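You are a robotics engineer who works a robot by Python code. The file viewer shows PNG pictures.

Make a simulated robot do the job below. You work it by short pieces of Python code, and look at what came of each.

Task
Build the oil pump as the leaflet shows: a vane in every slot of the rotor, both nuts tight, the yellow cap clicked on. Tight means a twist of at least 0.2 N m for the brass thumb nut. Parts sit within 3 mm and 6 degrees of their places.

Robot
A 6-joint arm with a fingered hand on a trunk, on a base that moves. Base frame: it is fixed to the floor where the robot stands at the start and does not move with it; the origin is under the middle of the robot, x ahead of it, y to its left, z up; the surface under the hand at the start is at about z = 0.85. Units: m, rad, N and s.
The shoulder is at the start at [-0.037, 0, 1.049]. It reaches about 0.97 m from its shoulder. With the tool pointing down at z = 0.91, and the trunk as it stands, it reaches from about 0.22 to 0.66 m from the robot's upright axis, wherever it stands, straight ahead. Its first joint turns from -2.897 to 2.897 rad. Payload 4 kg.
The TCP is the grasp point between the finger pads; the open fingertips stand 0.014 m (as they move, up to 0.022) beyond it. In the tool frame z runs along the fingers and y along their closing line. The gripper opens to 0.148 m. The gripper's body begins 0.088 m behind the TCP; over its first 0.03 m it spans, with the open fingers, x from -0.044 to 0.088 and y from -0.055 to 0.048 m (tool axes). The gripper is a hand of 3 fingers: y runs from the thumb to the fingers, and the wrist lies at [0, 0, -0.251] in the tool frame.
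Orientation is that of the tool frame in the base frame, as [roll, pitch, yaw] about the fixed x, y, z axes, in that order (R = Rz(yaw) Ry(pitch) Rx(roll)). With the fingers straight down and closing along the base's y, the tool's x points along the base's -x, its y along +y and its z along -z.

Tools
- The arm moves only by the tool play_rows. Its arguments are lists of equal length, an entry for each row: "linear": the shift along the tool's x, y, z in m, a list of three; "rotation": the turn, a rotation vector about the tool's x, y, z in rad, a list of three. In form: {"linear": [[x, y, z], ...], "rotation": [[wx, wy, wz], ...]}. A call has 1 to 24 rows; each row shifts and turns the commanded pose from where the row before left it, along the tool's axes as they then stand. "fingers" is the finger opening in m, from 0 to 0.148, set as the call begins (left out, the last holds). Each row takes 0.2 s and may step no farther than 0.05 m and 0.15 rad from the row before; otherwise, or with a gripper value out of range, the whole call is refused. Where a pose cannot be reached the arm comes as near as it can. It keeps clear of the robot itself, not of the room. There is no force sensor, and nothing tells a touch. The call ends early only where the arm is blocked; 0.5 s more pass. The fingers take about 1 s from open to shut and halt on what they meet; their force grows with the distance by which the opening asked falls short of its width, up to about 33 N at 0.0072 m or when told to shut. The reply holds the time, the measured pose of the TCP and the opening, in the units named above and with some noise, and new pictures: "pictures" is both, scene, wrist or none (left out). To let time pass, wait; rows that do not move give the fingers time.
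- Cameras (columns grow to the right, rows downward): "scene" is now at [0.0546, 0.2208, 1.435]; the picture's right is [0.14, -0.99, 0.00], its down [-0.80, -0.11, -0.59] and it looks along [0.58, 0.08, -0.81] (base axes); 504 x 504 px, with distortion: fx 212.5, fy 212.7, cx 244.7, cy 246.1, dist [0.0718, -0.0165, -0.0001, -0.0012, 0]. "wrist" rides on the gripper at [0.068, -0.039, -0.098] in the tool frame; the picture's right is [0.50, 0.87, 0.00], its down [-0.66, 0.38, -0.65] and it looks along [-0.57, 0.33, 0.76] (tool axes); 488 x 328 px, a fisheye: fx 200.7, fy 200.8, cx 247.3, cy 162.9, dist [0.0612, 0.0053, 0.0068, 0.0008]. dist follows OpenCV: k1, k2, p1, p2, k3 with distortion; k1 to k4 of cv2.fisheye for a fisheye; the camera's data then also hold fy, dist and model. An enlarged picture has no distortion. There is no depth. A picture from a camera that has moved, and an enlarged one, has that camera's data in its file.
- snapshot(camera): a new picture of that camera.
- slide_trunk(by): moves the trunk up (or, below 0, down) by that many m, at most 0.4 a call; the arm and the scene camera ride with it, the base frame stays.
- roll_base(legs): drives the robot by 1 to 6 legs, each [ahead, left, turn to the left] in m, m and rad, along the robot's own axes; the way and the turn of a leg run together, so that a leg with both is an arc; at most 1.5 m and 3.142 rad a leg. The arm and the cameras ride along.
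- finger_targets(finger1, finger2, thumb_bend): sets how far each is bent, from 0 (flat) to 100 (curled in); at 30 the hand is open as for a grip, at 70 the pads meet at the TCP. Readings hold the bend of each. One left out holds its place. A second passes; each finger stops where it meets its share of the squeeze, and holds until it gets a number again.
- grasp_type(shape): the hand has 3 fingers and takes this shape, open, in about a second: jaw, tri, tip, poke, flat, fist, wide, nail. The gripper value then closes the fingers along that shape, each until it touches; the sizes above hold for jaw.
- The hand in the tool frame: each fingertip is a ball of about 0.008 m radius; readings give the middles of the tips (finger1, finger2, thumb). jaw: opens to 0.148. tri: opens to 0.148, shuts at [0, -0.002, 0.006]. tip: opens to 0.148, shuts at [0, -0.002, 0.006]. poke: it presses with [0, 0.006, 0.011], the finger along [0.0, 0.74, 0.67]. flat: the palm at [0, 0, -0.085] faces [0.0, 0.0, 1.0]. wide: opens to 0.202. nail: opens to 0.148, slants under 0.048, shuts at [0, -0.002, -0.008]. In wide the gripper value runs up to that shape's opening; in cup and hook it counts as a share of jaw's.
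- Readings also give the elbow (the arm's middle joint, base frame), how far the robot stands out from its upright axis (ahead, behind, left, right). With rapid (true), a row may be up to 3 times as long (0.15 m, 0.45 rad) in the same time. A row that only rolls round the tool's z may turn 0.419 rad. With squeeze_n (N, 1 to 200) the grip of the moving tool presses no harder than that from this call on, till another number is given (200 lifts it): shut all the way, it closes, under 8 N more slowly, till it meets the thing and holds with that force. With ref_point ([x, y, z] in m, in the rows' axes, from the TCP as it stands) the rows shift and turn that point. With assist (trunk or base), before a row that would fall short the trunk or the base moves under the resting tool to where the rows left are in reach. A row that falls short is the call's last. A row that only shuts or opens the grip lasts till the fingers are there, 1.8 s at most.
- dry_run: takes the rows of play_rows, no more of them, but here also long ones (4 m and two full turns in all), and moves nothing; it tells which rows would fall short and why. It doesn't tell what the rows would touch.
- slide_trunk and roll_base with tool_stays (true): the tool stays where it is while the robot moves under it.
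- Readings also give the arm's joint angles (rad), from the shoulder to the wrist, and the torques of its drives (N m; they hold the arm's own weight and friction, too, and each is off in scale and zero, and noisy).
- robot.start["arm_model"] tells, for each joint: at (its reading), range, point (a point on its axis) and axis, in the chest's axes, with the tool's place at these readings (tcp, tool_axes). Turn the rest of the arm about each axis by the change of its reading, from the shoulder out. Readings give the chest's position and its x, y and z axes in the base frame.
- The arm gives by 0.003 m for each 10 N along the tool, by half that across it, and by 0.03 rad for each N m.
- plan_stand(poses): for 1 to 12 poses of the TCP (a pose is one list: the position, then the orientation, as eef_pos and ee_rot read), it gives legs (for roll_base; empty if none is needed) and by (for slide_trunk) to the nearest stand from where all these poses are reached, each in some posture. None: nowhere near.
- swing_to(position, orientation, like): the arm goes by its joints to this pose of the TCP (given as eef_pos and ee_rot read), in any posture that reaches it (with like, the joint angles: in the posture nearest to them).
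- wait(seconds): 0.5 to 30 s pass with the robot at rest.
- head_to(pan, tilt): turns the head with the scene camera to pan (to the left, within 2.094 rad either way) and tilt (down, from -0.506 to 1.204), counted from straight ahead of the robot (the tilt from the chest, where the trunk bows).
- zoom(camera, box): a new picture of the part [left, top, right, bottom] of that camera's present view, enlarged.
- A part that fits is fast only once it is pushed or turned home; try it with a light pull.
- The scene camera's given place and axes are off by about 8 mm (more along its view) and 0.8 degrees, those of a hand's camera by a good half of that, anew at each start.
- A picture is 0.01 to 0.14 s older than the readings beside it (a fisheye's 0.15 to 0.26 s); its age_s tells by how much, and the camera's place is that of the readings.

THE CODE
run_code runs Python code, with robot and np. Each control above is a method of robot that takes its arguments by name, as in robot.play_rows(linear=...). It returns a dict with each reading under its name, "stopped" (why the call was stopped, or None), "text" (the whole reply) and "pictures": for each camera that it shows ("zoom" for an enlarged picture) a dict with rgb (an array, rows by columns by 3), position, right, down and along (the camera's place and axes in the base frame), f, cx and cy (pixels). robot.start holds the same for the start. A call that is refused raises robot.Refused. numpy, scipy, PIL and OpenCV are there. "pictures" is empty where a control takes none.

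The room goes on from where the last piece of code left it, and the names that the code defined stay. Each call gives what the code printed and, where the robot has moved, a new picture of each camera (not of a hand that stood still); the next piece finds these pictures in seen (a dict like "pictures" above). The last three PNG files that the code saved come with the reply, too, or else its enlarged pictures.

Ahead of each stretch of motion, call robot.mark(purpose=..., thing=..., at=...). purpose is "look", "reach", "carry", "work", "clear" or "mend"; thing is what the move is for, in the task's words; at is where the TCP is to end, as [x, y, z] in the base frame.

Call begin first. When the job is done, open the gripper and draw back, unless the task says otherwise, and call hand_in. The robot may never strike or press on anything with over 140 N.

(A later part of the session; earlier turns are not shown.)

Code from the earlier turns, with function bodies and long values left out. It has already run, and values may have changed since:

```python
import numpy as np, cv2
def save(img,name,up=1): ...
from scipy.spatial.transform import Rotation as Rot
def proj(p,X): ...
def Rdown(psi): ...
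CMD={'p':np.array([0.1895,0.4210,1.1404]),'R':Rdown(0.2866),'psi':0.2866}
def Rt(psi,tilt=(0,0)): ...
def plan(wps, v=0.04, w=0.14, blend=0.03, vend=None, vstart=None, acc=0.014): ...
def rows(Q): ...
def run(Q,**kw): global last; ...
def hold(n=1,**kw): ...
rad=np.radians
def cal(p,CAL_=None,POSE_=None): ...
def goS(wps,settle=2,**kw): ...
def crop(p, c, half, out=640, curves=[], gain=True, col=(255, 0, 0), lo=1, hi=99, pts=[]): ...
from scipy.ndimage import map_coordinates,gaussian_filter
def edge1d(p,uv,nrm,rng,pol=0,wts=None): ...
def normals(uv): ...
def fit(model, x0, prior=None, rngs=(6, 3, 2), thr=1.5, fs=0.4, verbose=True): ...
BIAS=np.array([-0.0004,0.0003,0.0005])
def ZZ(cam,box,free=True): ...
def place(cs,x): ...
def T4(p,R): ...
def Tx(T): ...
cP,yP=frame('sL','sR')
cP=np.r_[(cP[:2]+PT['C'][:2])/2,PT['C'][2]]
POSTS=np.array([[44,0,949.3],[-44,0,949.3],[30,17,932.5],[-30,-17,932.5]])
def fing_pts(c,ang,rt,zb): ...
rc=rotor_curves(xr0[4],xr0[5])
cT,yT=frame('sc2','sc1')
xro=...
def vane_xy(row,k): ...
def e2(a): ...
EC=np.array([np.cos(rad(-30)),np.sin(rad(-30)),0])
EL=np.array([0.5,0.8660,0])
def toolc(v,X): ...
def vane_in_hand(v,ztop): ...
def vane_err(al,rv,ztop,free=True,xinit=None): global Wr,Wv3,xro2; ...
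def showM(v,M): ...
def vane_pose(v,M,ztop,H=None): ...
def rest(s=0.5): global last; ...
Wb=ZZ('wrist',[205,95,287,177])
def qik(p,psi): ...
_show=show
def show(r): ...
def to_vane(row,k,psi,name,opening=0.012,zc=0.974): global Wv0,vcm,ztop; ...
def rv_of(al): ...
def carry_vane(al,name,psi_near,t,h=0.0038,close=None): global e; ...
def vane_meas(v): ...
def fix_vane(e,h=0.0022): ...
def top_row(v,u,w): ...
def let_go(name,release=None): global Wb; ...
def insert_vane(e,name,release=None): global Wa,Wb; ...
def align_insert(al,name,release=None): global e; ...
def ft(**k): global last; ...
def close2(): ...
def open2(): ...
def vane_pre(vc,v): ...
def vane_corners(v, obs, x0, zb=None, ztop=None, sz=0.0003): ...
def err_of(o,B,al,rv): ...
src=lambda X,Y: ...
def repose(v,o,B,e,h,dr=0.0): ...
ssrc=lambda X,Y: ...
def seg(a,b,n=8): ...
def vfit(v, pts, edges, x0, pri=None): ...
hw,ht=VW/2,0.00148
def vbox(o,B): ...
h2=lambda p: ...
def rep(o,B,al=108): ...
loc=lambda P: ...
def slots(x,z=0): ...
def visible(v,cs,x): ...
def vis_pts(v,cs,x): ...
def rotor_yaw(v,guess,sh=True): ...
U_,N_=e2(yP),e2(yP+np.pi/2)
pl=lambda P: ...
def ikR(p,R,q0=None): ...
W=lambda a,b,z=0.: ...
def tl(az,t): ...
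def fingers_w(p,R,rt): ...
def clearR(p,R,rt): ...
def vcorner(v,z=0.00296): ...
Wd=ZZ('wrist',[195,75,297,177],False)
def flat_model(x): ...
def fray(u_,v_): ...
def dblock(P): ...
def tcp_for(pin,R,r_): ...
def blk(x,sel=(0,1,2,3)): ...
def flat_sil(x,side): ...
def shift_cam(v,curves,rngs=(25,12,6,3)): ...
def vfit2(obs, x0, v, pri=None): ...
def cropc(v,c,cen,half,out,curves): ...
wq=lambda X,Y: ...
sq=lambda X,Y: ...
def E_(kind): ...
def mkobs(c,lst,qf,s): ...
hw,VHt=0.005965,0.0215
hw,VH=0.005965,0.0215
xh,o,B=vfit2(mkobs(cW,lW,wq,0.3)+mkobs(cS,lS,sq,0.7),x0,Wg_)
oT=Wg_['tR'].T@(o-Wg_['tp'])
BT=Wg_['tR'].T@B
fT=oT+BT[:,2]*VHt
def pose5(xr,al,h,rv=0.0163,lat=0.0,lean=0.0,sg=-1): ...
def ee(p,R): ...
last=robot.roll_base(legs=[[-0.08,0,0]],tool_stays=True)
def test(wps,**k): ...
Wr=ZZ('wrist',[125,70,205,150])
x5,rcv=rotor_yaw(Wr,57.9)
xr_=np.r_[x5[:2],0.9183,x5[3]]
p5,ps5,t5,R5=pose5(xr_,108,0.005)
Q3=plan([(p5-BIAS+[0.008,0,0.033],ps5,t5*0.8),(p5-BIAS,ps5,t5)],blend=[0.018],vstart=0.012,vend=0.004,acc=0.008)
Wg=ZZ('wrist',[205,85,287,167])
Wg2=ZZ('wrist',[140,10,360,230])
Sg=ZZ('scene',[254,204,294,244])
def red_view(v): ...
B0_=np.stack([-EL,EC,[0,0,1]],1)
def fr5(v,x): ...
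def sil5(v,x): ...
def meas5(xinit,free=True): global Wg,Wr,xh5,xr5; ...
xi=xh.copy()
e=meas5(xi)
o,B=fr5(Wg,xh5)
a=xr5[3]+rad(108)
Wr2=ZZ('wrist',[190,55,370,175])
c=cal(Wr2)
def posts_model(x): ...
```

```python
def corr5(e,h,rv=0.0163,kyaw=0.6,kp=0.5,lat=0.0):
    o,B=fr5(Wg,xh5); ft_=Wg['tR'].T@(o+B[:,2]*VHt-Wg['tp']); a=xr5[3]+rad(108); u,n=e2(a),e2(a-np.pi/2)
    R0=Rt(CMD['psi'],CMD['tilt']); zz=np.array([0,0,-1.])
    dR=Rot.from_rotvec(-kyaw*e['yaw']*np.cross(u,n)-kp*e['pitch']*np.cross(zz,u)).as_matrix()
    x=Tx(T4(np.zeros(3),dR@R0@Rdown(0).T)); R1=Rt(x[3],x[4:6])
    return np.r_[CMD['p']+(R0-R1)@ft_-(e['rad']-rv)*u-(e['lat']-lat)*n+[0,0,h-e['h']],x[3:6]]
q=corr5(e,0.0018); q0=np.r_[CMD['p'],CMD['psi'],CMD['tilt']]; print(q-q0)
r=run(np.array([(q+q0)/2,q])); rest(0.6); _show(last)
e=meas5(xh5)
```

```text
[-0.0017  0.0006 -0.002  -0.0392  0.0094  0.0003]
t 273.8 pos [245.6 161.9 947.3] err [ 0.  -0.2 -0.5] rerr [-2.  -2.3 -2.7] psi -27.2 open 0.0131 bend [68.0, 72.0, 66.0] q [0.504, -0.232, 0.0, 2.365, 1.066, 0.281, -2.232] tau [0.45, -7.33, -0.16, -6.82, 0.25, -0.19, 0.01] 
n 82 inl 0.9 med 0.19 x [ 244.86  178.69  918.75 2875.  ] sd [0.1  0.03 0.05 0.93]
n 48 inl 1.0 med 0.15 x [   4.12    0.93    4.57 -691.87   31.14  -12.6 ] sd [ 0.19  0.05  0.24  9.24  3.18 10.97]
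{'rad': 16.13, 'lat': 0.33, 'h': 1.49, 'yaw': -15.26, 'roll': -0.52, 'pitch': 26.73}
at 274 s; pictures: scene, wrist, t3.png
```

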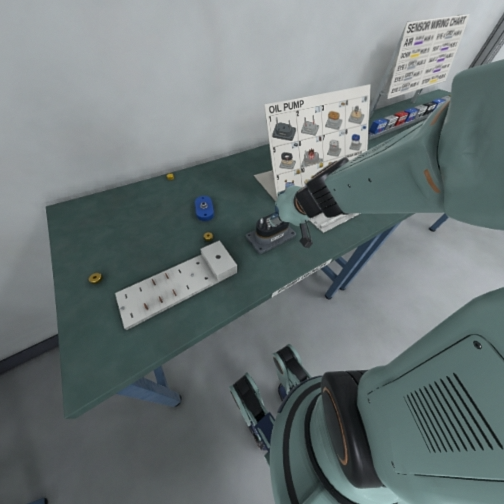

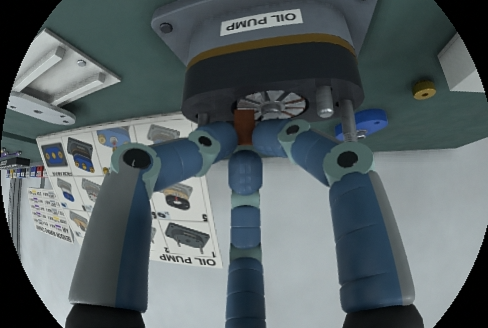

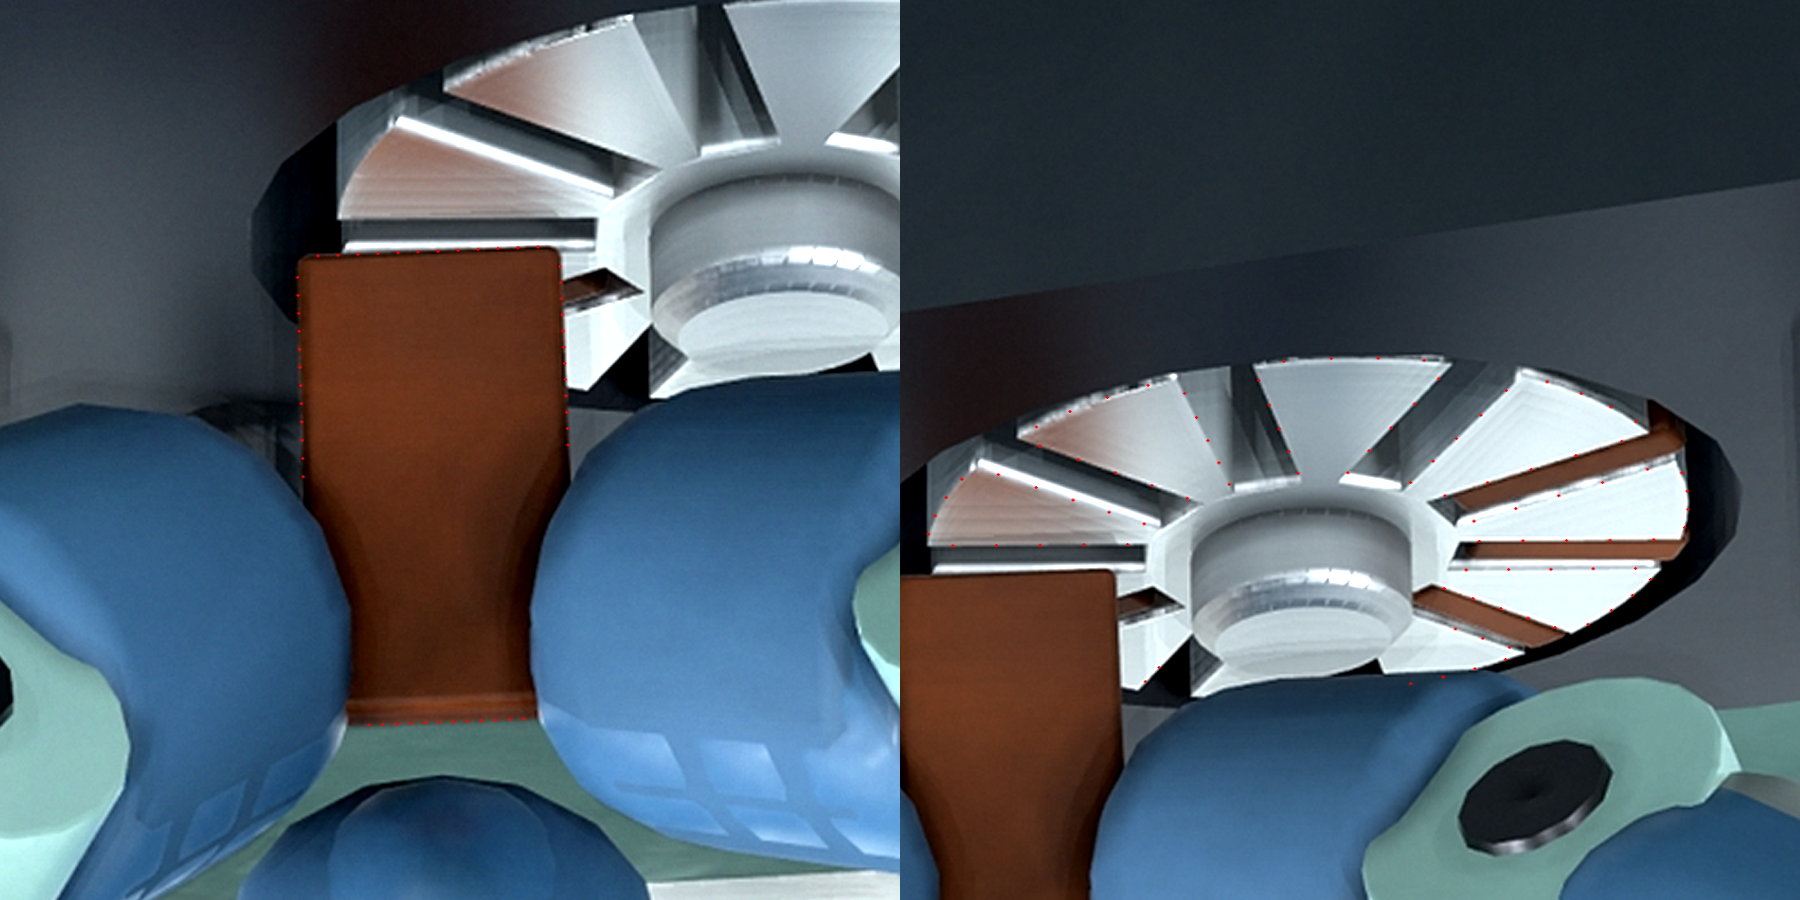

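```python
q=corr5(e,0.0007,kyaw=0,kp=0,lat=0.00015)
r=run(np.array([q,q-[0,0,0.0013,0,0,0],q-[0,0,0.0028,0,0,0]])); rest(0.6); _show(last)
Wg=ZZ('wrist',[205,85,287,167]); save(crop(Wg,(244,244),200,900,curves=sil5(Wg,xh5))[0],'t3.png')
```

```text
t 275.4 pos [246.7 163.1 943.4] err [ 0.9  1.2 -0.8] rerr [-0.8 -0.7  0.3] psi -27.2 open 0.0126 bend [67.0, 72.0, 66.0] q [0.503, -0.225, 0.0, 2.37, 1.103, 0.274, -2.269] tau [0.77, -7.27, -0.17, -6.72, 0.25, -0.2, 0.03]
at 275 s; pictures: scene, wrist, t3.png
```

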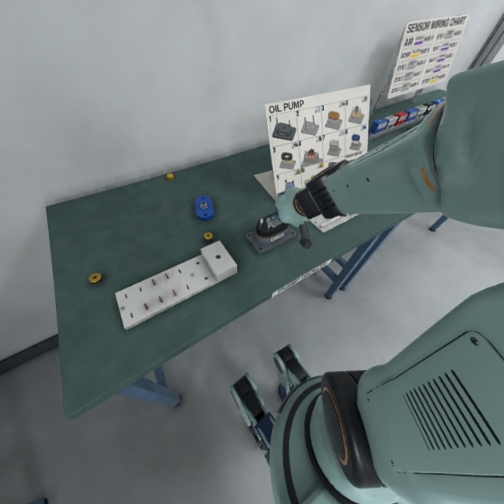

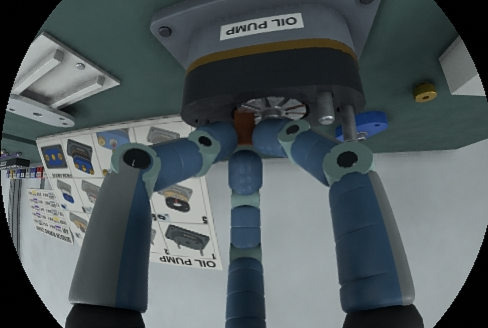

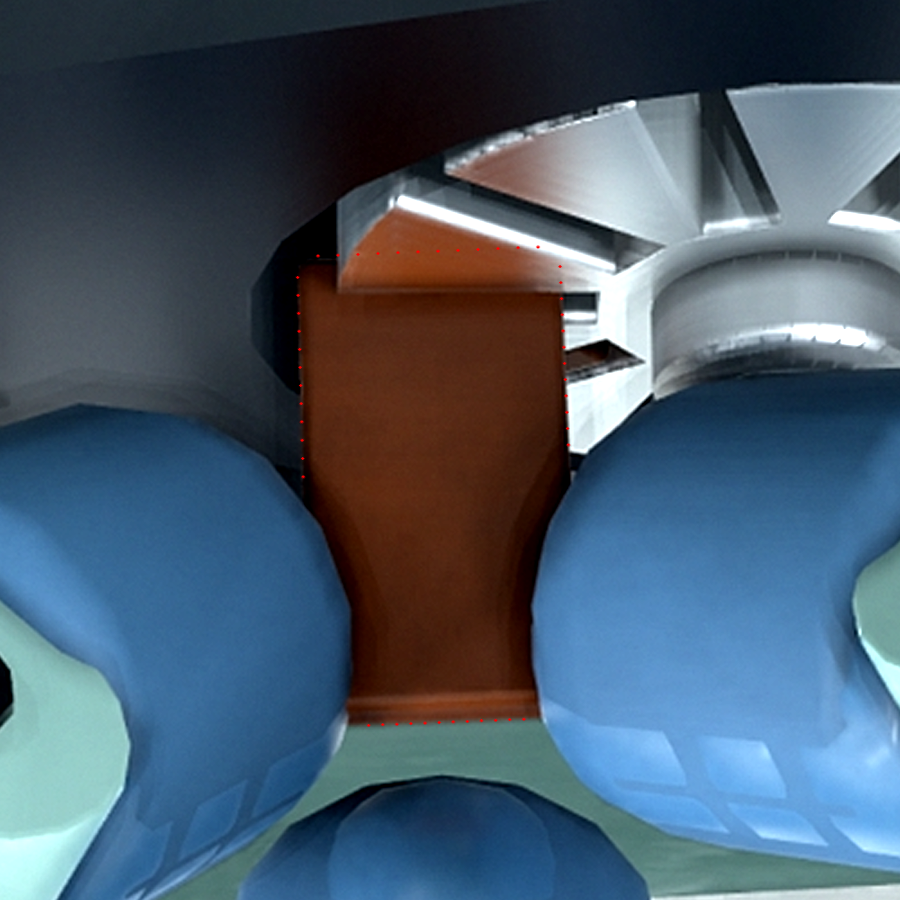

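```python
q=np.r_[CMD['p'],CMD['psi'],CMD['tilt']]
r=run(np.array([q-[0,0,0.002,0,0,0],q-[0,0,0.004,0,0,0]]))
r=hold(2,fingers=0.020,squeeze_n=33); rest(0.5); _show(last)
Wg=ZZ('wrist',[205,85,287,167]); save(crop(Wg,(244,244),244,900)[0],'t3.png')
```

```text
t 277.6 pos [246.  162.8 939.9] err [ 0.2  0.9 -0.3] rerr [-1.5 -0.2 -2.2] psi -27.2 open 0.0198 bend [66.0, 70.0, 65.0] q [0.503, -0.22, 0.0, 2.375, 1.143, 0.269, -2.309] tau [0.5, -6.76, -0.29, -5.75, 0.07, 0.07, 0.02]
at 278 s; pictures: scene, wrist, t3.png
```

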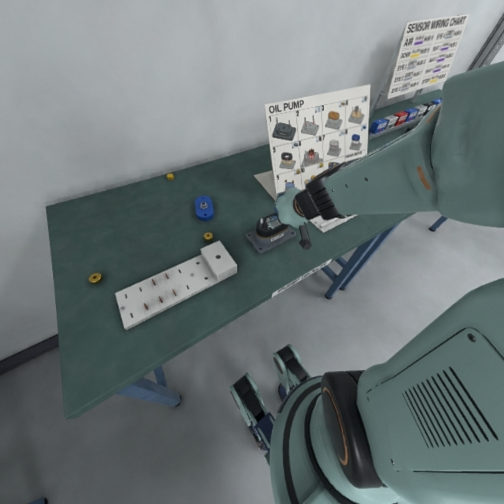

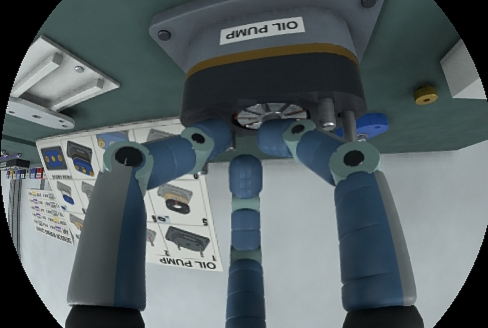

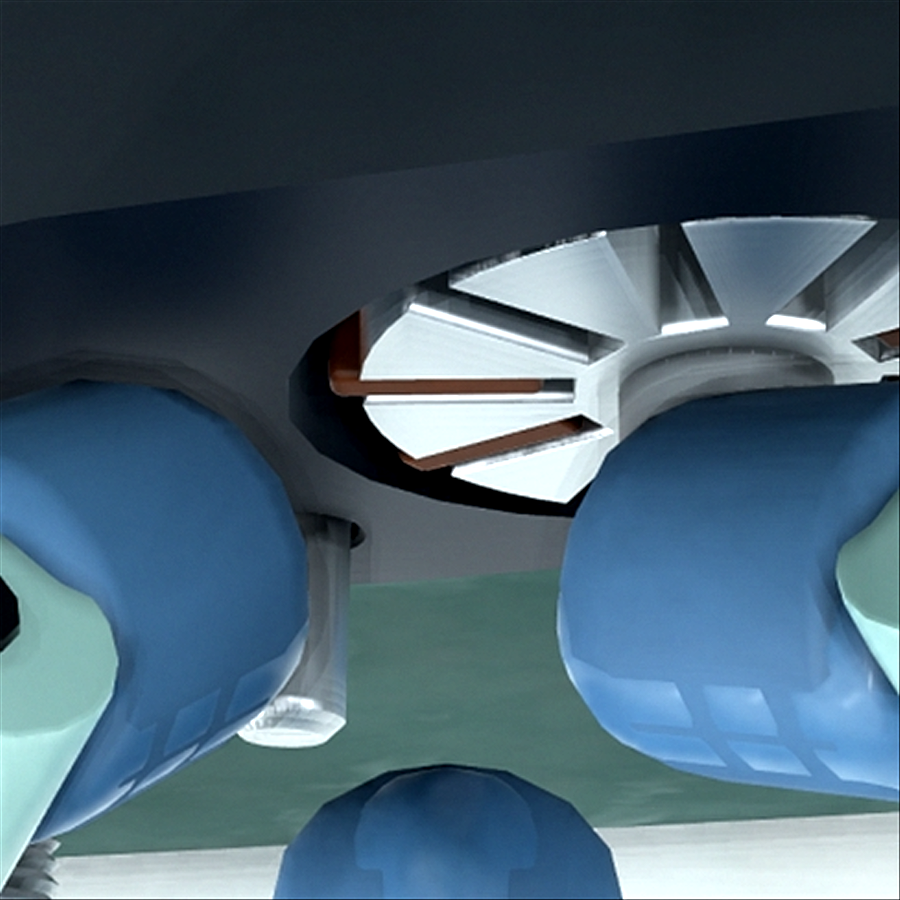

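```python
print(np.degrees(yT),cT)
xro[:]=np.r_[0.2457,0.1786,0.9183,xr5[3]]
psW=yT-np.pi-rad(30)
cp=np.array(last['chest position']);cRm=np.array(last['chest axes']).T
for al in (0,36,72,180,216):
    a=xro[3]+rad(al); ps=a-rad(120); ps+=np.pi*np.round((psW-ps)/np.pi)
    for p_ in (ps,ps-np.pi):
        R=Rdown(p_); pp=tcp_for(xro[:3]+0.0147*e2(a)+[0,0,0.013],R,13.2)
        print(al,round(np.degrees(a-yP)),'psi',round(np.degrees(p_)),clearR(pp,R,13.2),clearR(pp,R,17.5),qik(pp,p_).round(2))
# bore radius from the top view taken earlier
c=cal(Wd); lum=gaussian_filter(Wd['rgb'].astype(float).sum(2),0.8)
from scipy.ndimage import map_coordinates
xd,_=rotor_yaw(Wd,57.9)
for al in range(150,390,12):
    rr=np.linspace(0.0203,0.027,140); uv=proj(c,xd[:3]+rr[:,None]*e2(yP+rad(al))); p=map_coordinates(lum,[uv[:,1],uv[:,0]],order=1); g=np.gradient(p); print(al,round(rr[np.argmax(g)]*1e3,1),end='; ')
```

```text
106.86337089103372 [0.1331 0.5174 0.8641]
0 58 psi -135 2.7 0.8 [0.38 0.03 0.   1.87 0.09 1.05 0.66]
0 58 psi -315 -3.8 -5.3 [0.35 0.04 0.   1.86 0.08 1.05 3.83]
36 94 psi -99 2.6 -0.2 [0.4  0.05 0.   1.85 0.09 1.05 0.  ]
36 94 psi -279 -3.0 -6.2 [0.37 0.03 0.   1.87 0.09 1.05 3.18]
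72 130 psi -63 -0.8 -1.0 [ 0.41  0.07  0.    1.82  0.1   1.06 -0.63]
72 130 psi -243 11.0 9.4 [0.4  0.04 0.   1.86 0.09 1.05 2.52]
180 238 psi -135 -3.6 -5.1 [0.4  0.11 0.   1.77 0.09 1.08 0.65]
180 238 psi -315 3.0 1.1 [0.37 0.11 0.   1.76 0.08 1.08 3.82]
216 274 psi -99 -2.8 -6.0 [0.37 0.11 0.   1.75 0.09 1.08 0.04]
216 274 psi -279 2.4 -0.3 [0.34 0.1  0.   1.77 0.08 1.08 3.21]
111 [244.8 178.4 918.3] 57.94
150 24.0; 162 24.6; 174 24.9; 186 24.9; 198 24.5; 210 24.5; 222 24.6; 234 22.8; 246 23.5; 258 25.3; 270 21.0; 282 21.0; 294 21.3; 306 21.5; 318 21.9; 330 22.3; 342 22.8; 354 22.8; 366 23.0; 378 22.8;
at 278 s; pictures: none, as the robot has not moved
```

```python
def clearD(p,R,rts):
    out=[]
    for a,rt,nm in zip((30,150,270),rts,('f1','f2','th')):
        pp,rr=fing_pts((0,0),a,rt,0.); pp=pp*[1,1,-1]+[0,0,5.5]; P=p+(pp*1e-3)@R.T; d=(P-cP)*1e3; P=np.c_[d@U_,d@N_,P[:,2]*1e3]
        dxy=np.maximum(np.linalg.norm(P[:,None,:2]-POSTS[None,:,:2],axis=2)-4,0); dz=np.maximum(P[:,2:]-POSTS[:,2],0); D=np.hypot(dxy,dz)-rr[:,None]
        i,j=np.unravel_index(D.argmin(),D.shape); out.append(f'{nm}:{D.min():.1f}(post{j},h{2*i})')
    return out
for al,ps_ in ((0,-135),(36,-99),(72,-63),(72,-243)):
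    a=xro[3]+rad(al); R=Rdown(rad(ps_)); pp=tcp_for(xro[:3]+0.0147*e2(a)+[0,0,0.013],R,13.2)
    print(al,ps_,clearD(pp,R,(13.2,7,13.2)),clearD(pp,R,(17.5,14,17.5)))
for al in (0,36,72,180,216):
    a=xro[3]+rad(al); R=Rdown(a-rad(30)); pp=tcp_for(xro[:3]+0.0147*e2(a)+[0,0,0.009],R,9)
    print('std',al,clearD(pp,R,(9,9,9)),clearD(pp,R,(14,14,14)))
```

```text
0 -135 ['f1:19.0(post2,h0)', 'f2:21.2(post2,h0)', 'th:2.0(post2,h6)'] ['f1:20.5(post3,h6)', 'f2:23.2(post1,h22)', 'th:0.3(post2,h4)']
36 -99 ['f1:19.1(post2,h6)', 'f2:6.9(post1,h28)', 'th:19.0(post2,h6)'] ['f1:19.1(post2,h6)', 'f2:2.1(post1,h22)', 'th:19.0(post2,h6)']
72 -63 ['f1:18.2(post0,h30)', 'f2:1.8(post1,h22)', 'th:21.3(post1,h4)'] ['f1:14.9(post0,h28)', 'f2:-0.6(post1,h22)', 'th:23.5(post1,h0)']
72 -243 ['f1:14.0(post1,h22)', 'f2:13.5(post2,h8)', 'th:19.5(post3,h6)'] ['f1:13.2(post1,h22)', 'f2:9.9(post2,h6)', 'th:18.4(post3,h6)']
std 0 ['f1:16.1(post2,h0)', 'f2:2.3(post2,h6)', 'th:4.1(post2,h6)'] ['f1:15.8(post1,h30)', 'f2:3.3(post2,h6)', 'th:5.7(post2,h6)']
std 36 ['f1:8.7(post1,h30)', 'f2:21.0(post2,h6)', 'th:5.8(post2,h10)'] ['f1:4.9(post1,h28)', 'f2:23.4(post2,h0)', 'th:2.5(post2,h8)']
std 72 ['f1:9.0(post3,h14)', 'f2:20.0(post1,h6)', 'th:13.7(post2,h22)'] ['f1:4.8(post3,h12)', 'f2:20.8(post1,h6)', 'th:9.7(post2,h14)']
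std 180 ['f1:16.4(post3,h0)', 'f2:2.6(post3,h6)', 'th:4.3(post3,h6)'] ['f1:15.6(post0,h30)', 'f2:3.6(post3,h6)', 'th:5.9(post3,h6)']
std 216 ['f1:8.4(post0,h30)', 'f2:21.3(post3,h6)', 'th:6.1(post3,h10)'] ['f1:4.6(post0,h28)', 'f2:23.7(post3,h0)', 'th:2.7(post3,h8)']
at 278 s; pictures: none, as the robot has not moved
```

```python
PW=(7.4,0.8)
def silT(v,x,z0=0.003,z1=0.011):
    o,B=fr5(v,x); t=np.linspace(0,1,10)[:,None]; S=lambda a,b:o+((1-t)*np.array(a)+t*np.array(b))@B.T; e=0.0001
    return [S((hw,ht-3*e,z0),(hw,ht-3*e,z1)),S((-hw,ht-3*e,z0),(-hw,ht-3*e,z1)),S((-0.005,-ht+e,e),(0.005,-ht+e,e))]
def look_tray(vc):
    global Wg,xt
    Wg=ZZ('wrist',[205,95,287,177]); t=toolc(Wg,vc)*1e-3; rv_=red_view(Wg)
    xt,E=fit(lambda x:[(rv_,c_,0,cal(Wg)) for c_ in silT(Wg,x)],np.r_[t,0,0,0],prior=[0.003,0.003,0.0006,0.03,0.04,0.03],rngs=(24,12,6,3,2),thr=2)
    o,B=fr5(Wg,xt); s0=o+B[:,2]*(o[2]-0.8628)+B[:,1]*0.0018
    save(crop(Wg,(244,244),200,800,curves=silT(Wg,xt)+[np.array([s0+k*B[:,0] for k in np.linspace(-0.006,0.006,7)])])[0],'t3.png')
    return xt
def reach_w(row,k,name,pre=[],blend=[]):
    vc=vane_xy(row,k); gp=vc-(Rdown(psW)@(PW[0]*EC+PW[1]*EL))*1e-3-BIAS; p0=CMD['p'].copy()
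    robot.mark(purpose='reach',thing=name,at=[gp[0],gp[1],0.878])
    pre=pre or [(np.r_[p0[:2],0.986],CMD['psi'],CMD['tilt'])]; blend=blend or [0.022]
    goS(pre+[(np.r_[gp[:2],0.965],psW),(np.r_[gp[:2],0.8778],psW)],blend=blend+[0.06],vstart=0.006,vend=0.004,acc=0.012,settle=0,fingers=0.023,squeeze_n=33)
    rest(0.6); _show(last); print(last['fingertips'])
    return look_tray(vc)
p0=CMD['p'].copy()
pre=[(p0+[0,0,0.016],CMD['psi'],CMD['tilt']),(p0+[0.008,0,0.05],CMD['psi']-0.05,CMD['tilt']*0.7),(np.array([0.235,0.27,0.99]),rad(-55),CMD['tilt']*0.1)]
Q=plan(pre,blend=[0.008,0.02],vstart=0.006); print([clearR(q[:3],Rt(q[3],q[4:6]),18) for q in Q]); lin,rot=rows(Q); print(robot.dry_run(linear=lin,rotation=rot)['text'][:200])
```

```text
[np.float64(5.5), np.float64(6.3), np.float64(19.5), np.float64(31.6), np.float64(25.4), np.float64(23.5), np.float64(26.2), np.float64(35.2), np.float64(41.5)]
every row is in reach
fingertips at the last pose, as now bent (base frame): [[0.235, 0.287, 0.984], [0.245, 0.266, 0.988], [0.222, 0.261, 0.983]]
at 278 s; pictures: scene, wrist
```

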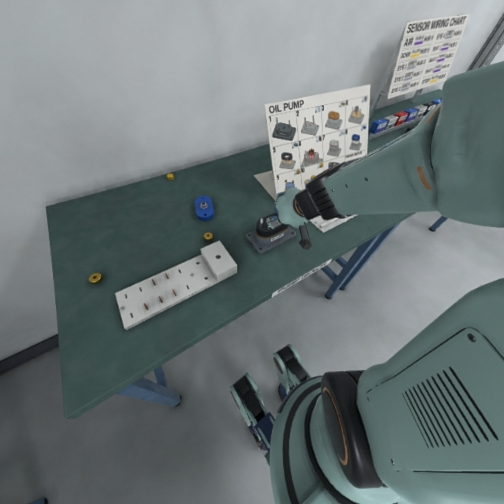

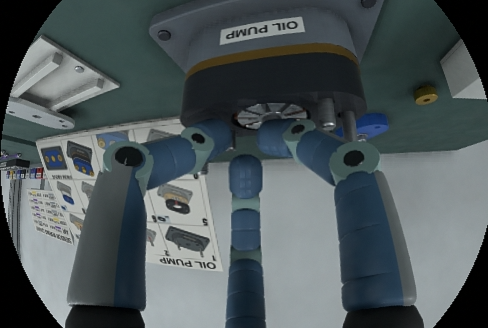

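```python
robot.mark(purpose='clear',thing='vane 5',at=[0.25,0.165,0.99])
xt=reach_w(-1,1,'vane 6',pre,[0.008,0.02,0.04])
```

```text
t 282.0 pos [169.5 490.7 877.1] err [-0.4  0.  -0.7] rerr [-3.3 -0.9 -1.5] psi -103.1 open 0.023 bend [64.0, 64.0, 64.0] q [-0.405, 0.201, 0.0, 1.815, -0.106, 0.937, 0.976] tau [-0.84, -13.78, -0.17, -5.81, 0.18, 0.09, 0.0] 
[[0.0173, 0.0088, 0.0062], [-0.0173, 0.0091, 0.0058], [0.0001, -0.0189, 0.0059]]
n 30 inl 0.93 med 0.17 x [ 6.52  0.38  2.13 -6.55  3.81 -2.93] sd [ 0.19  0.03  0.24 24.27  4.47  5.85]
at 282 s; pictures: scene, wrist, t3.png
```

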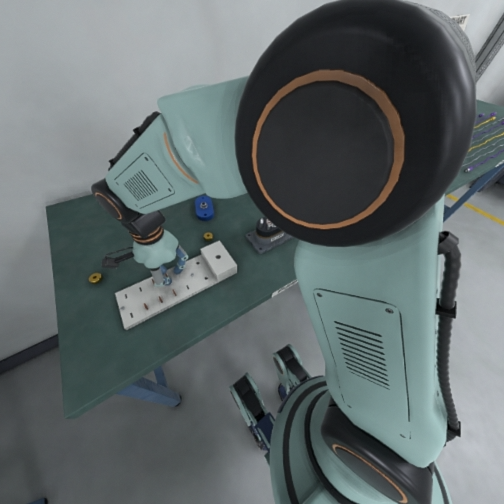

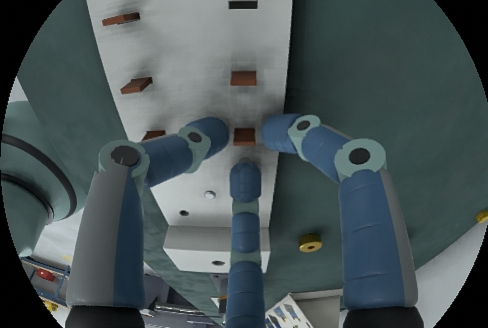

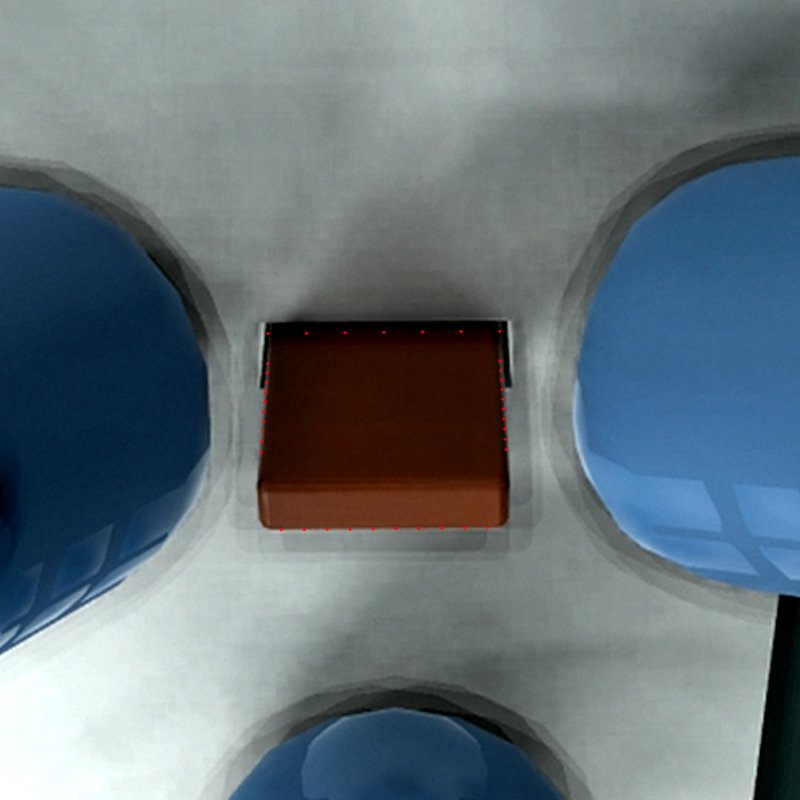

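```python
PW=(8.0,0.8)
def sil5(v,x):
    o,B=fr5(v,x); t=np.linspace(0,1,12)[:,None]; S=lambda a,b:o+((1-t)*np.array(a)+t*np.array(b))@B.T; e=0.0001
    return [S((hw,ht-3*e,0.014),(hw,ht-3*e,0.0205)),S((-hw,ht-3*e,0.014),(-hw,ht-3*e,0.0205)),S((-0.005,ht-e,VHt-e),(0.005,ht-e,VHt-e)),S((-0.0035,-ht+e,e),(0.0035,-ht+e,e))]
def hand_fit(xinit,rngs=(14,8,5,3,2)):
    rv_=red_view(Wg); x,E=fit(lambda x:[(rv_,c_,0,cal(Wg)) for c_ in sil5(Wg,x)],xinit,prior=[0.002,0.001,0.0007,0.1,0.1,0.05],rngs=rngs,thr=2); return x
def pinch_w(xt):
    R=CMD['R']; p=CMD['p']+R@((xt[0]-PW[0]*1e-3)*EC+(xt[1]-PW[1]*1e-3)*EL); p[2]=CMD['p'][2]-(xt[2]-0.002)
    Qr=lambda p:np.r_[p,CMD['psi'],0,0]
    if np.linalg.norm(p-CMD['p'])>0.0004: run(np.array([Qr(p)]))
    s=R@EC*0.001
    run(np.array([Qr(p),Qr(p+0.6*s),Qr(p+1.2*s)]),fingers=0.009,squeeze_n=5); print(last['fingertips'])
pinch_w(xt)
robot.mark(purpose='carry',thing='vane 6',at=[0.232,0.183,0.937])
p0=CMD['p'].copy(); r=run(np.array([np.r_[p0+[0,0,z],psW,0,0] for z in (0.003,0.008,0.016)])); rest(0.5); _show(last); print(last['fingertips'])
Wg=ZZ('wrist',[205,95,287,177]); xh5=hand_fit(np.r_[0.0065,0.0008,0.0015,-0.03,0,0]); save(crop(Wg,(244,244),200,800,curves=sil5(Wg,xh5))[0],'t3.png')
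```

```text
[[0.0105, 0.0087, 0.0052], [-0.0077, 0.004, 0.0034], [-0.0004, -0.014, 0.0044]]
t 285.4 pos [169.5 489.1 892.7] err [-0.1 -1.2 -1. ] rerr [-2.8  1.3 -1.5] psi -103.1 open 0.0127 bend [67.0, 71.0, 66.0] q [-0.408, 0.18, 0.0, 1.796, -0.103, 0.977, 0.974] tau [-0.8, -14.39, -0.2, -6.58, 0.13, 0.0, 0.0] 
[[0.0108, 0.0065, 0.0065], [-0.0077, 0.004, 0.0034], [-0.0004, -0.014, 0.0044]]
n 48 inl 0.98 med 0.17 x [  5.59   0.73   1.34 -65.93   6.15  60.52] sd [0.13 0.08 0.18 2.13 4.76 5.4 ]
at 285 s; pictures: scene, wrist, t3.png
```

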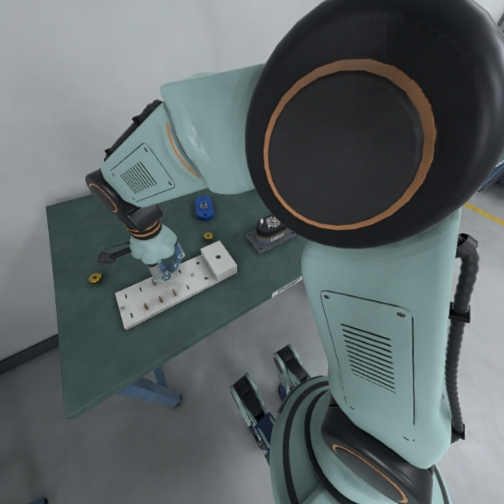

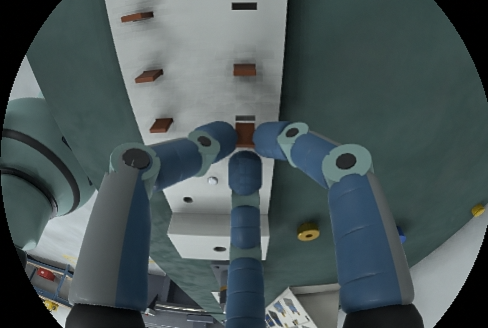

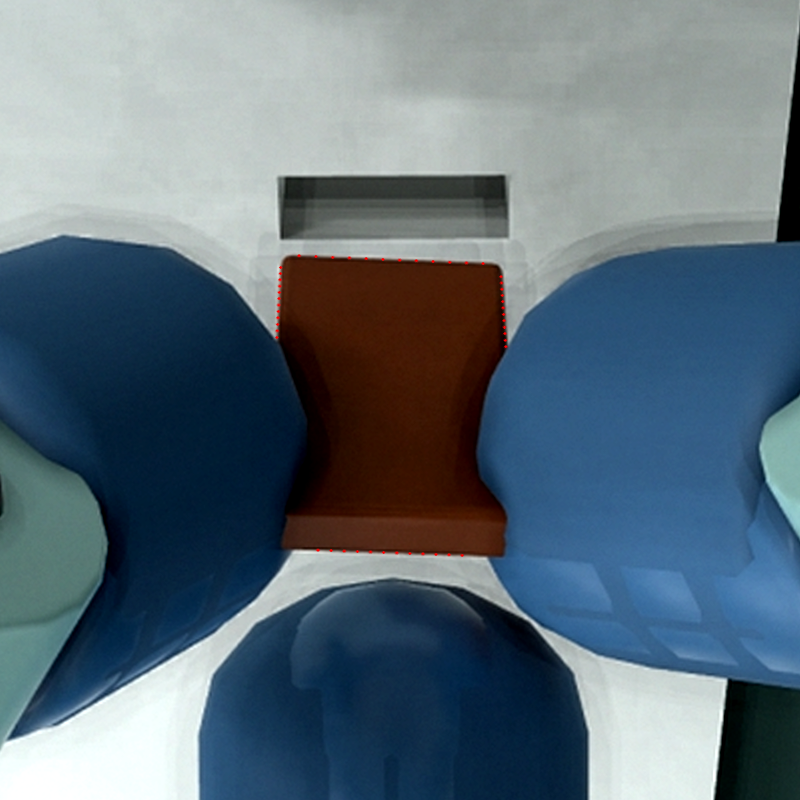

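```python
def rv_w(al):
    a=xro[3]-yP+rad(al); rb=1/np.sqrt((np.cos(a)/0.0243)**2+(np.sin(a)/0.021)**2)
    return min((0.00835+rb)/2-0.00005,0.00835+0.00597+0.001)
def set_hand(x):
    global oT,BT,fT
    o,B=fr5(Wg,x); oT=Wg['tR'].T@(o-Wg['tp']); BT=Wg['tR'].T@B; fT=oT+BT[:,2]*VHt
def carry_w(al,name,h=0.0032):
    set_hand(xh5); p,ps,t,R=pose5(xro,al,h,rv_w(al),sg=-1); ps+=2*np.pi*np.round((psW-ps)/(2*np.pi)); p=p-BIAS; p0=CMD['p'].copy()
    print('psi',np.degrees(ps),'tilt',t,clearD(p+BIAS-[0,0,h+0.0045],R,(13.2,8,13.2)))
    robot.mark(purpose='carry',thing=name,at=(p-[0,0,h+0.0045]).tolist())
    goS([(np.r_[p0[:2],0.985],CMD['psi']),(np.r_[p[:2],0.985],ps,t),(p,ps,t)],blend=[0.06,0.022],vstart=0.012,vend=0.004,acc=0.012,settle=0)
    rest(0.6); _show(last)
def meas_w(al,free=True):
    global Wg,Wr,xr5,xh5
    Wg=ZZ('wrist',[205,95,287,177],free); c=cal(Wg); uv=proj(c,xro[:3])[0]; cx_=246+(uv[0]-244)*82/488; cy_=136+(uv[1]-244)*82/488
    Wr=ZZ('wrist',[round(cx_-45),round(cy_-45),round(cx_+45),round(cy_+45)],free)
    xr5=xro.copy()
    for it in range(2):
        cs=vis_pts(Wr,rc,xr5); xr5,E=fit(lambda x:[(Wr,c_,0) for c_ in place(cs,x)],xr5,prior=[0.002,0.002,0.001,0.02],rngs=(10,7,5,3,2) if it==0 else (3,2),thr=4,verbose=it==1)
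    xh5=hand_fit(xh5,(6,4,3,2))
    o,B=fr5(Wg,xh5); a=xr5[3]+rad(al); u,n=e2(a),e2(a-np.pi/2); d=o+B[:,2]*VHt-xr5[:3]
    e=dict(rad=d@u,lat=d@n,h=d[2],yaw=np.arctan2(B[:,0]@n,B[:,0]@u),roll=B[:,2]@n,pitch=B[:,2]@u); print({k:round(float(v)*1e3,2) for k,v in e.items()},'want',round(rv_w(al)*1e3,2))
    save(np.hstack([crop(Wg,(244,244),200,900,curves=sil5(Wg,xh5))[0],crop(Wr,(244,244),230,900,curves=place(cs,xr5))[0]]),'t3.png')
    return e
def corr_w(e,al,h,k=1.0):
    o,B=fr5(Wg,xh5); ft_=Wg['tR'].T@(o+B[:,2]*VHt-Wg['tp']); a=xr5[3]+rad(al); u,n=e2(a),e2(a-np.pi/2)
    R0=Rt(CMD['psi'],CMD['tilt']); zz=np.array([0,0,-1.])
    dR=Rot.from_rotvec(-k*(e['yaw']*np.cross(u,n)+e['pitch']*np.cross(zz,u)+e['roll']*np.cross(zz,n))).as_matrix()
    x=Tx(T4(np.zeros(3),dR@R0@Rdown(0).T)); x[3]+=2*np.pi*np.round((CMD['psi']-x[3])/(2*np.pi)); R1=Rt(x[3],x[4:6])
    return np.r_[CMD['p']+(R0-R1)@ft_-(e['rad']-rv_w(al))*u-e['lat']*n+[0,0,h-e['h']],x[3:6]]
carry_w(0,'vane 6'); e=meas_w(0)
```

```text
psi -131.81875046162975 tilt [-0.066   0.0075] ['f1:17.3(post2,h2)', 'f2:21.3(post2,h0)', 'th:1.3(post2,h6)']
t 288.9 pos [230.5 177.2 943.8] err [ 0.7  0.2 -0.4] rerr [-3.9  5.9 -1. ] psi -131.8 open 0.0127 bend [67.0, 71.0, 66.0] q [0.337, 0.028, 0.0, 1.848, -0.002, 1.075, 0.686] tau [0.85, -12.65, -0.24, -7.03, 0.07, 0.05, 0.02] 
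n 66 inl 0.83 med 0.21 x [ 246.7   178.04  917.8  2876.77] sd [0.01 0.05 0.08 0.91]
n 48 inl 0.92 med 0.07 x [  6.19   0.58   1.28 -74.4    5.96   9.82] sd [0.15 0.1  0.2  2.25 5.81 5.64]
{'rad': 15.59, 'lat': 1.46, 'h': 3.21, 'yaw': -48.88, 'roll': 5.15, 'pitch': 2.54} want 15.02
at 289 s; pictures: scene, wrist, t3.png
```

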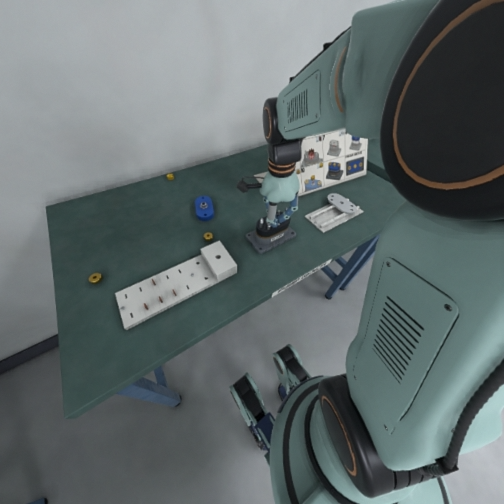

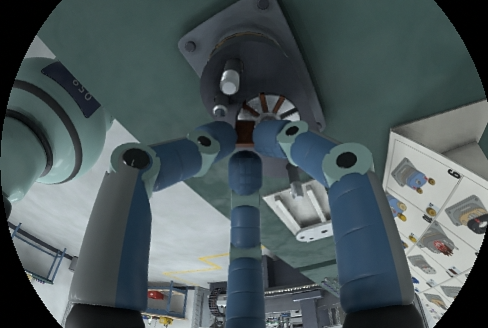

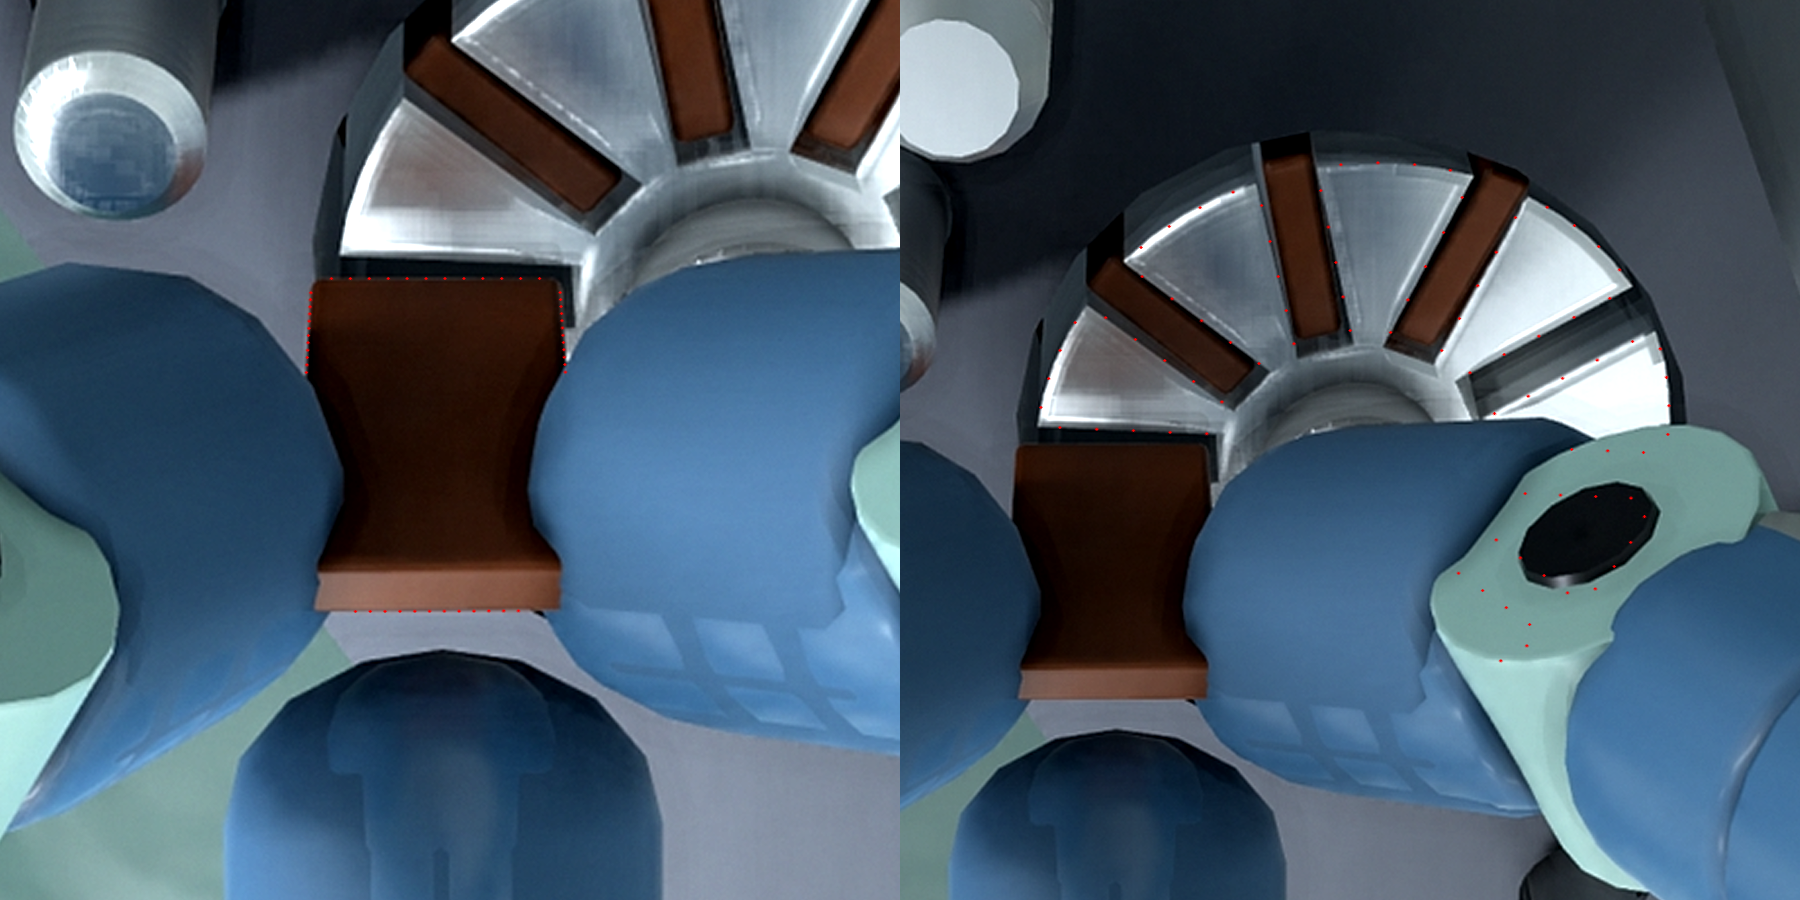

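```python
q=corr_w(e,0,0.0013); r=run(np.array([q])); rest(0.6); _show(last); e=meas_w(0)
```

```text
t 290.1 pos [229.5 175.7 943.7] err [-0.1 -0.   1.4] rerr [-4.2  0.7  0.4] psi -134.6 open 0.0127 bend [67.0, 71.0, 66.0] q [0.335, 0.03, 0.0, 1.852, -0.009, 1.07, 0.74] tau [0.82, -12.36, -0.18, -6.92, 0.02, 0.04, 0.01] 
n 64 inl 0.88 med 0.18 x [ 246.14  177.55  918.84 2877.14] sd [0.01 0.05 0.08 0.93]
n 48 inl 0.9 med 0.06 x [  6.38   0.72   1.03 -71.88  13.43  14.76] sd [0.15 0.09 0.2  2.24 5.51 5.53]
{'rad': 14.79, 'lat': 0.37, 'h': 1.74, 'yaw': 4.68, 'roll': -2.6, 'pitch': 4.6} want 15.02
at 290 s; pictures: scene, wrist, t3.png
```

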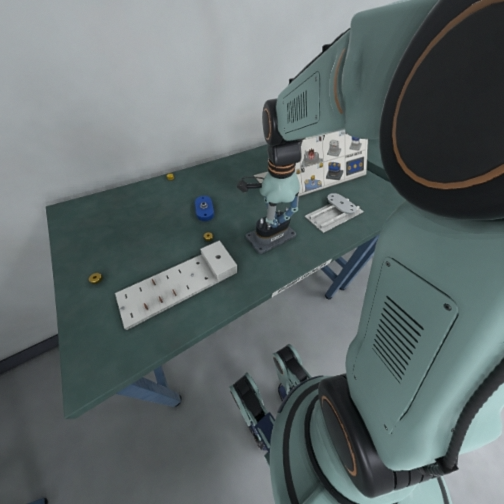

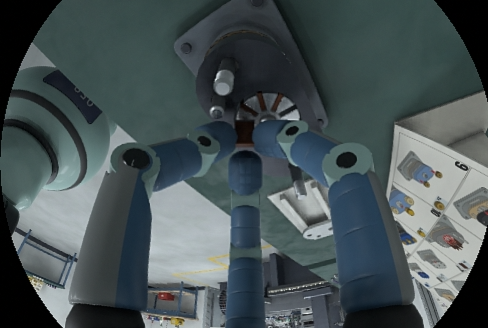

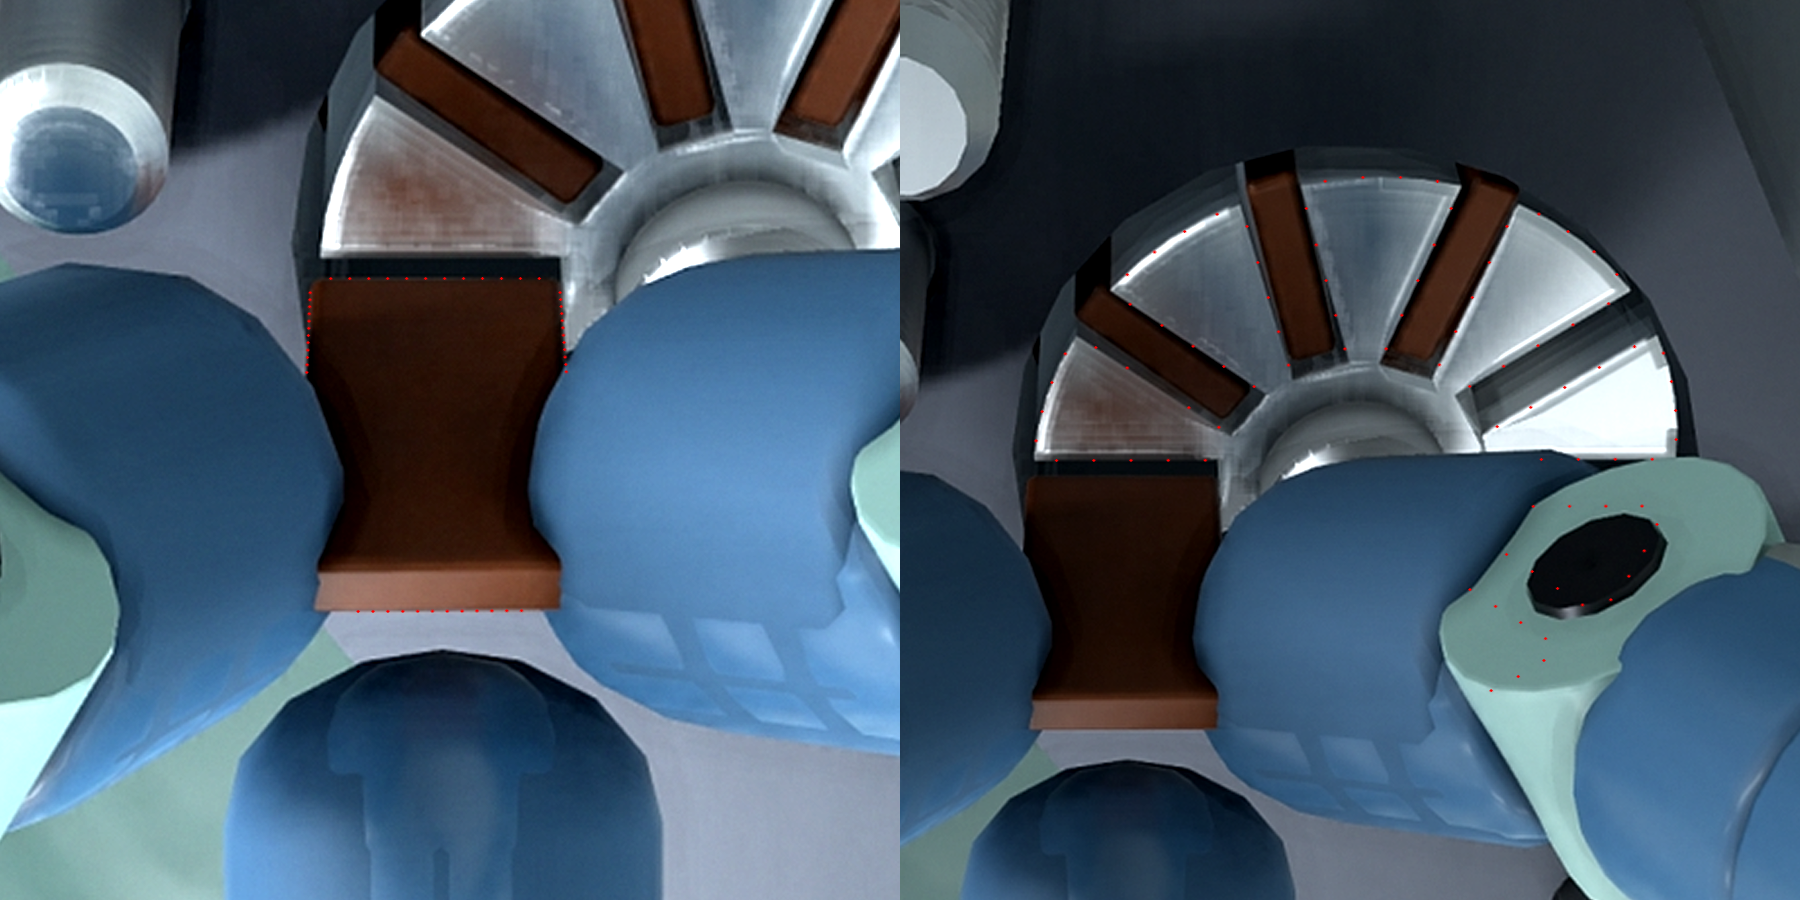

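```python
def insert_w(e,al,name):
    global Wg,Wb
    q=corr_w(e,al,0.0009,k=0); dz=0.0009+(VHt-(0.0054-xh5[2])-0.0126)
    Q=[q]+[q-[0,0,z,0,0,0] for z in (0.0012,0.003,dz)]
    run(np.array(Q)); rest(0.5); _show(last)
    Wg=ZZ('wrist',[205,95,287,177]); rv_=red_view(Wg)
    uv=proj(cal(Wg),sil5(Wg,xh5)[3]); off,st=edge1d(rv_,uv,normals(uv),25); sl=np.median(off); print('top edge moved px',round(sl,1))
    a_=crop(Wg,(244,244),200,800,curves=sil5(Wg,xh5))[0]
    if abs(sl)>6: save(a_,'t3.png'); print('SLIP'); return False
    robot.mark(purpose='clear',thing=name,at=(CMD['p']+[0,0,0.045]).tolist())
    hold(2,fingers=0.0195,squeeze_n=33); rest(0.5)
    Wb=ZZ('wrist',[205,95,287,177]); save(np.hstack([a_,crop(Wb,(244,244),200,800)[0]]),'t3.png'); return True
insert_w(e,0,'vane 6')
```

```text
t 291.9 pos [229.2 175.9 936.6] err [-0.1  0.5  0.5] rerr [-4.2  0.7  0.4] psi -134.6 open 0.0105 bend [69.0, 71.0, 67.0] q [0.335, 0.037, 0.0, 1.862, -0.009, 1.052, 0.742] tau [0.89, -12.6, -0.29, -7.0, 0.02, 0.05, 0.0] 
top edge moved px 9.9
SLIP
at 292 s; pictures: scene, wrist, t3.png
```

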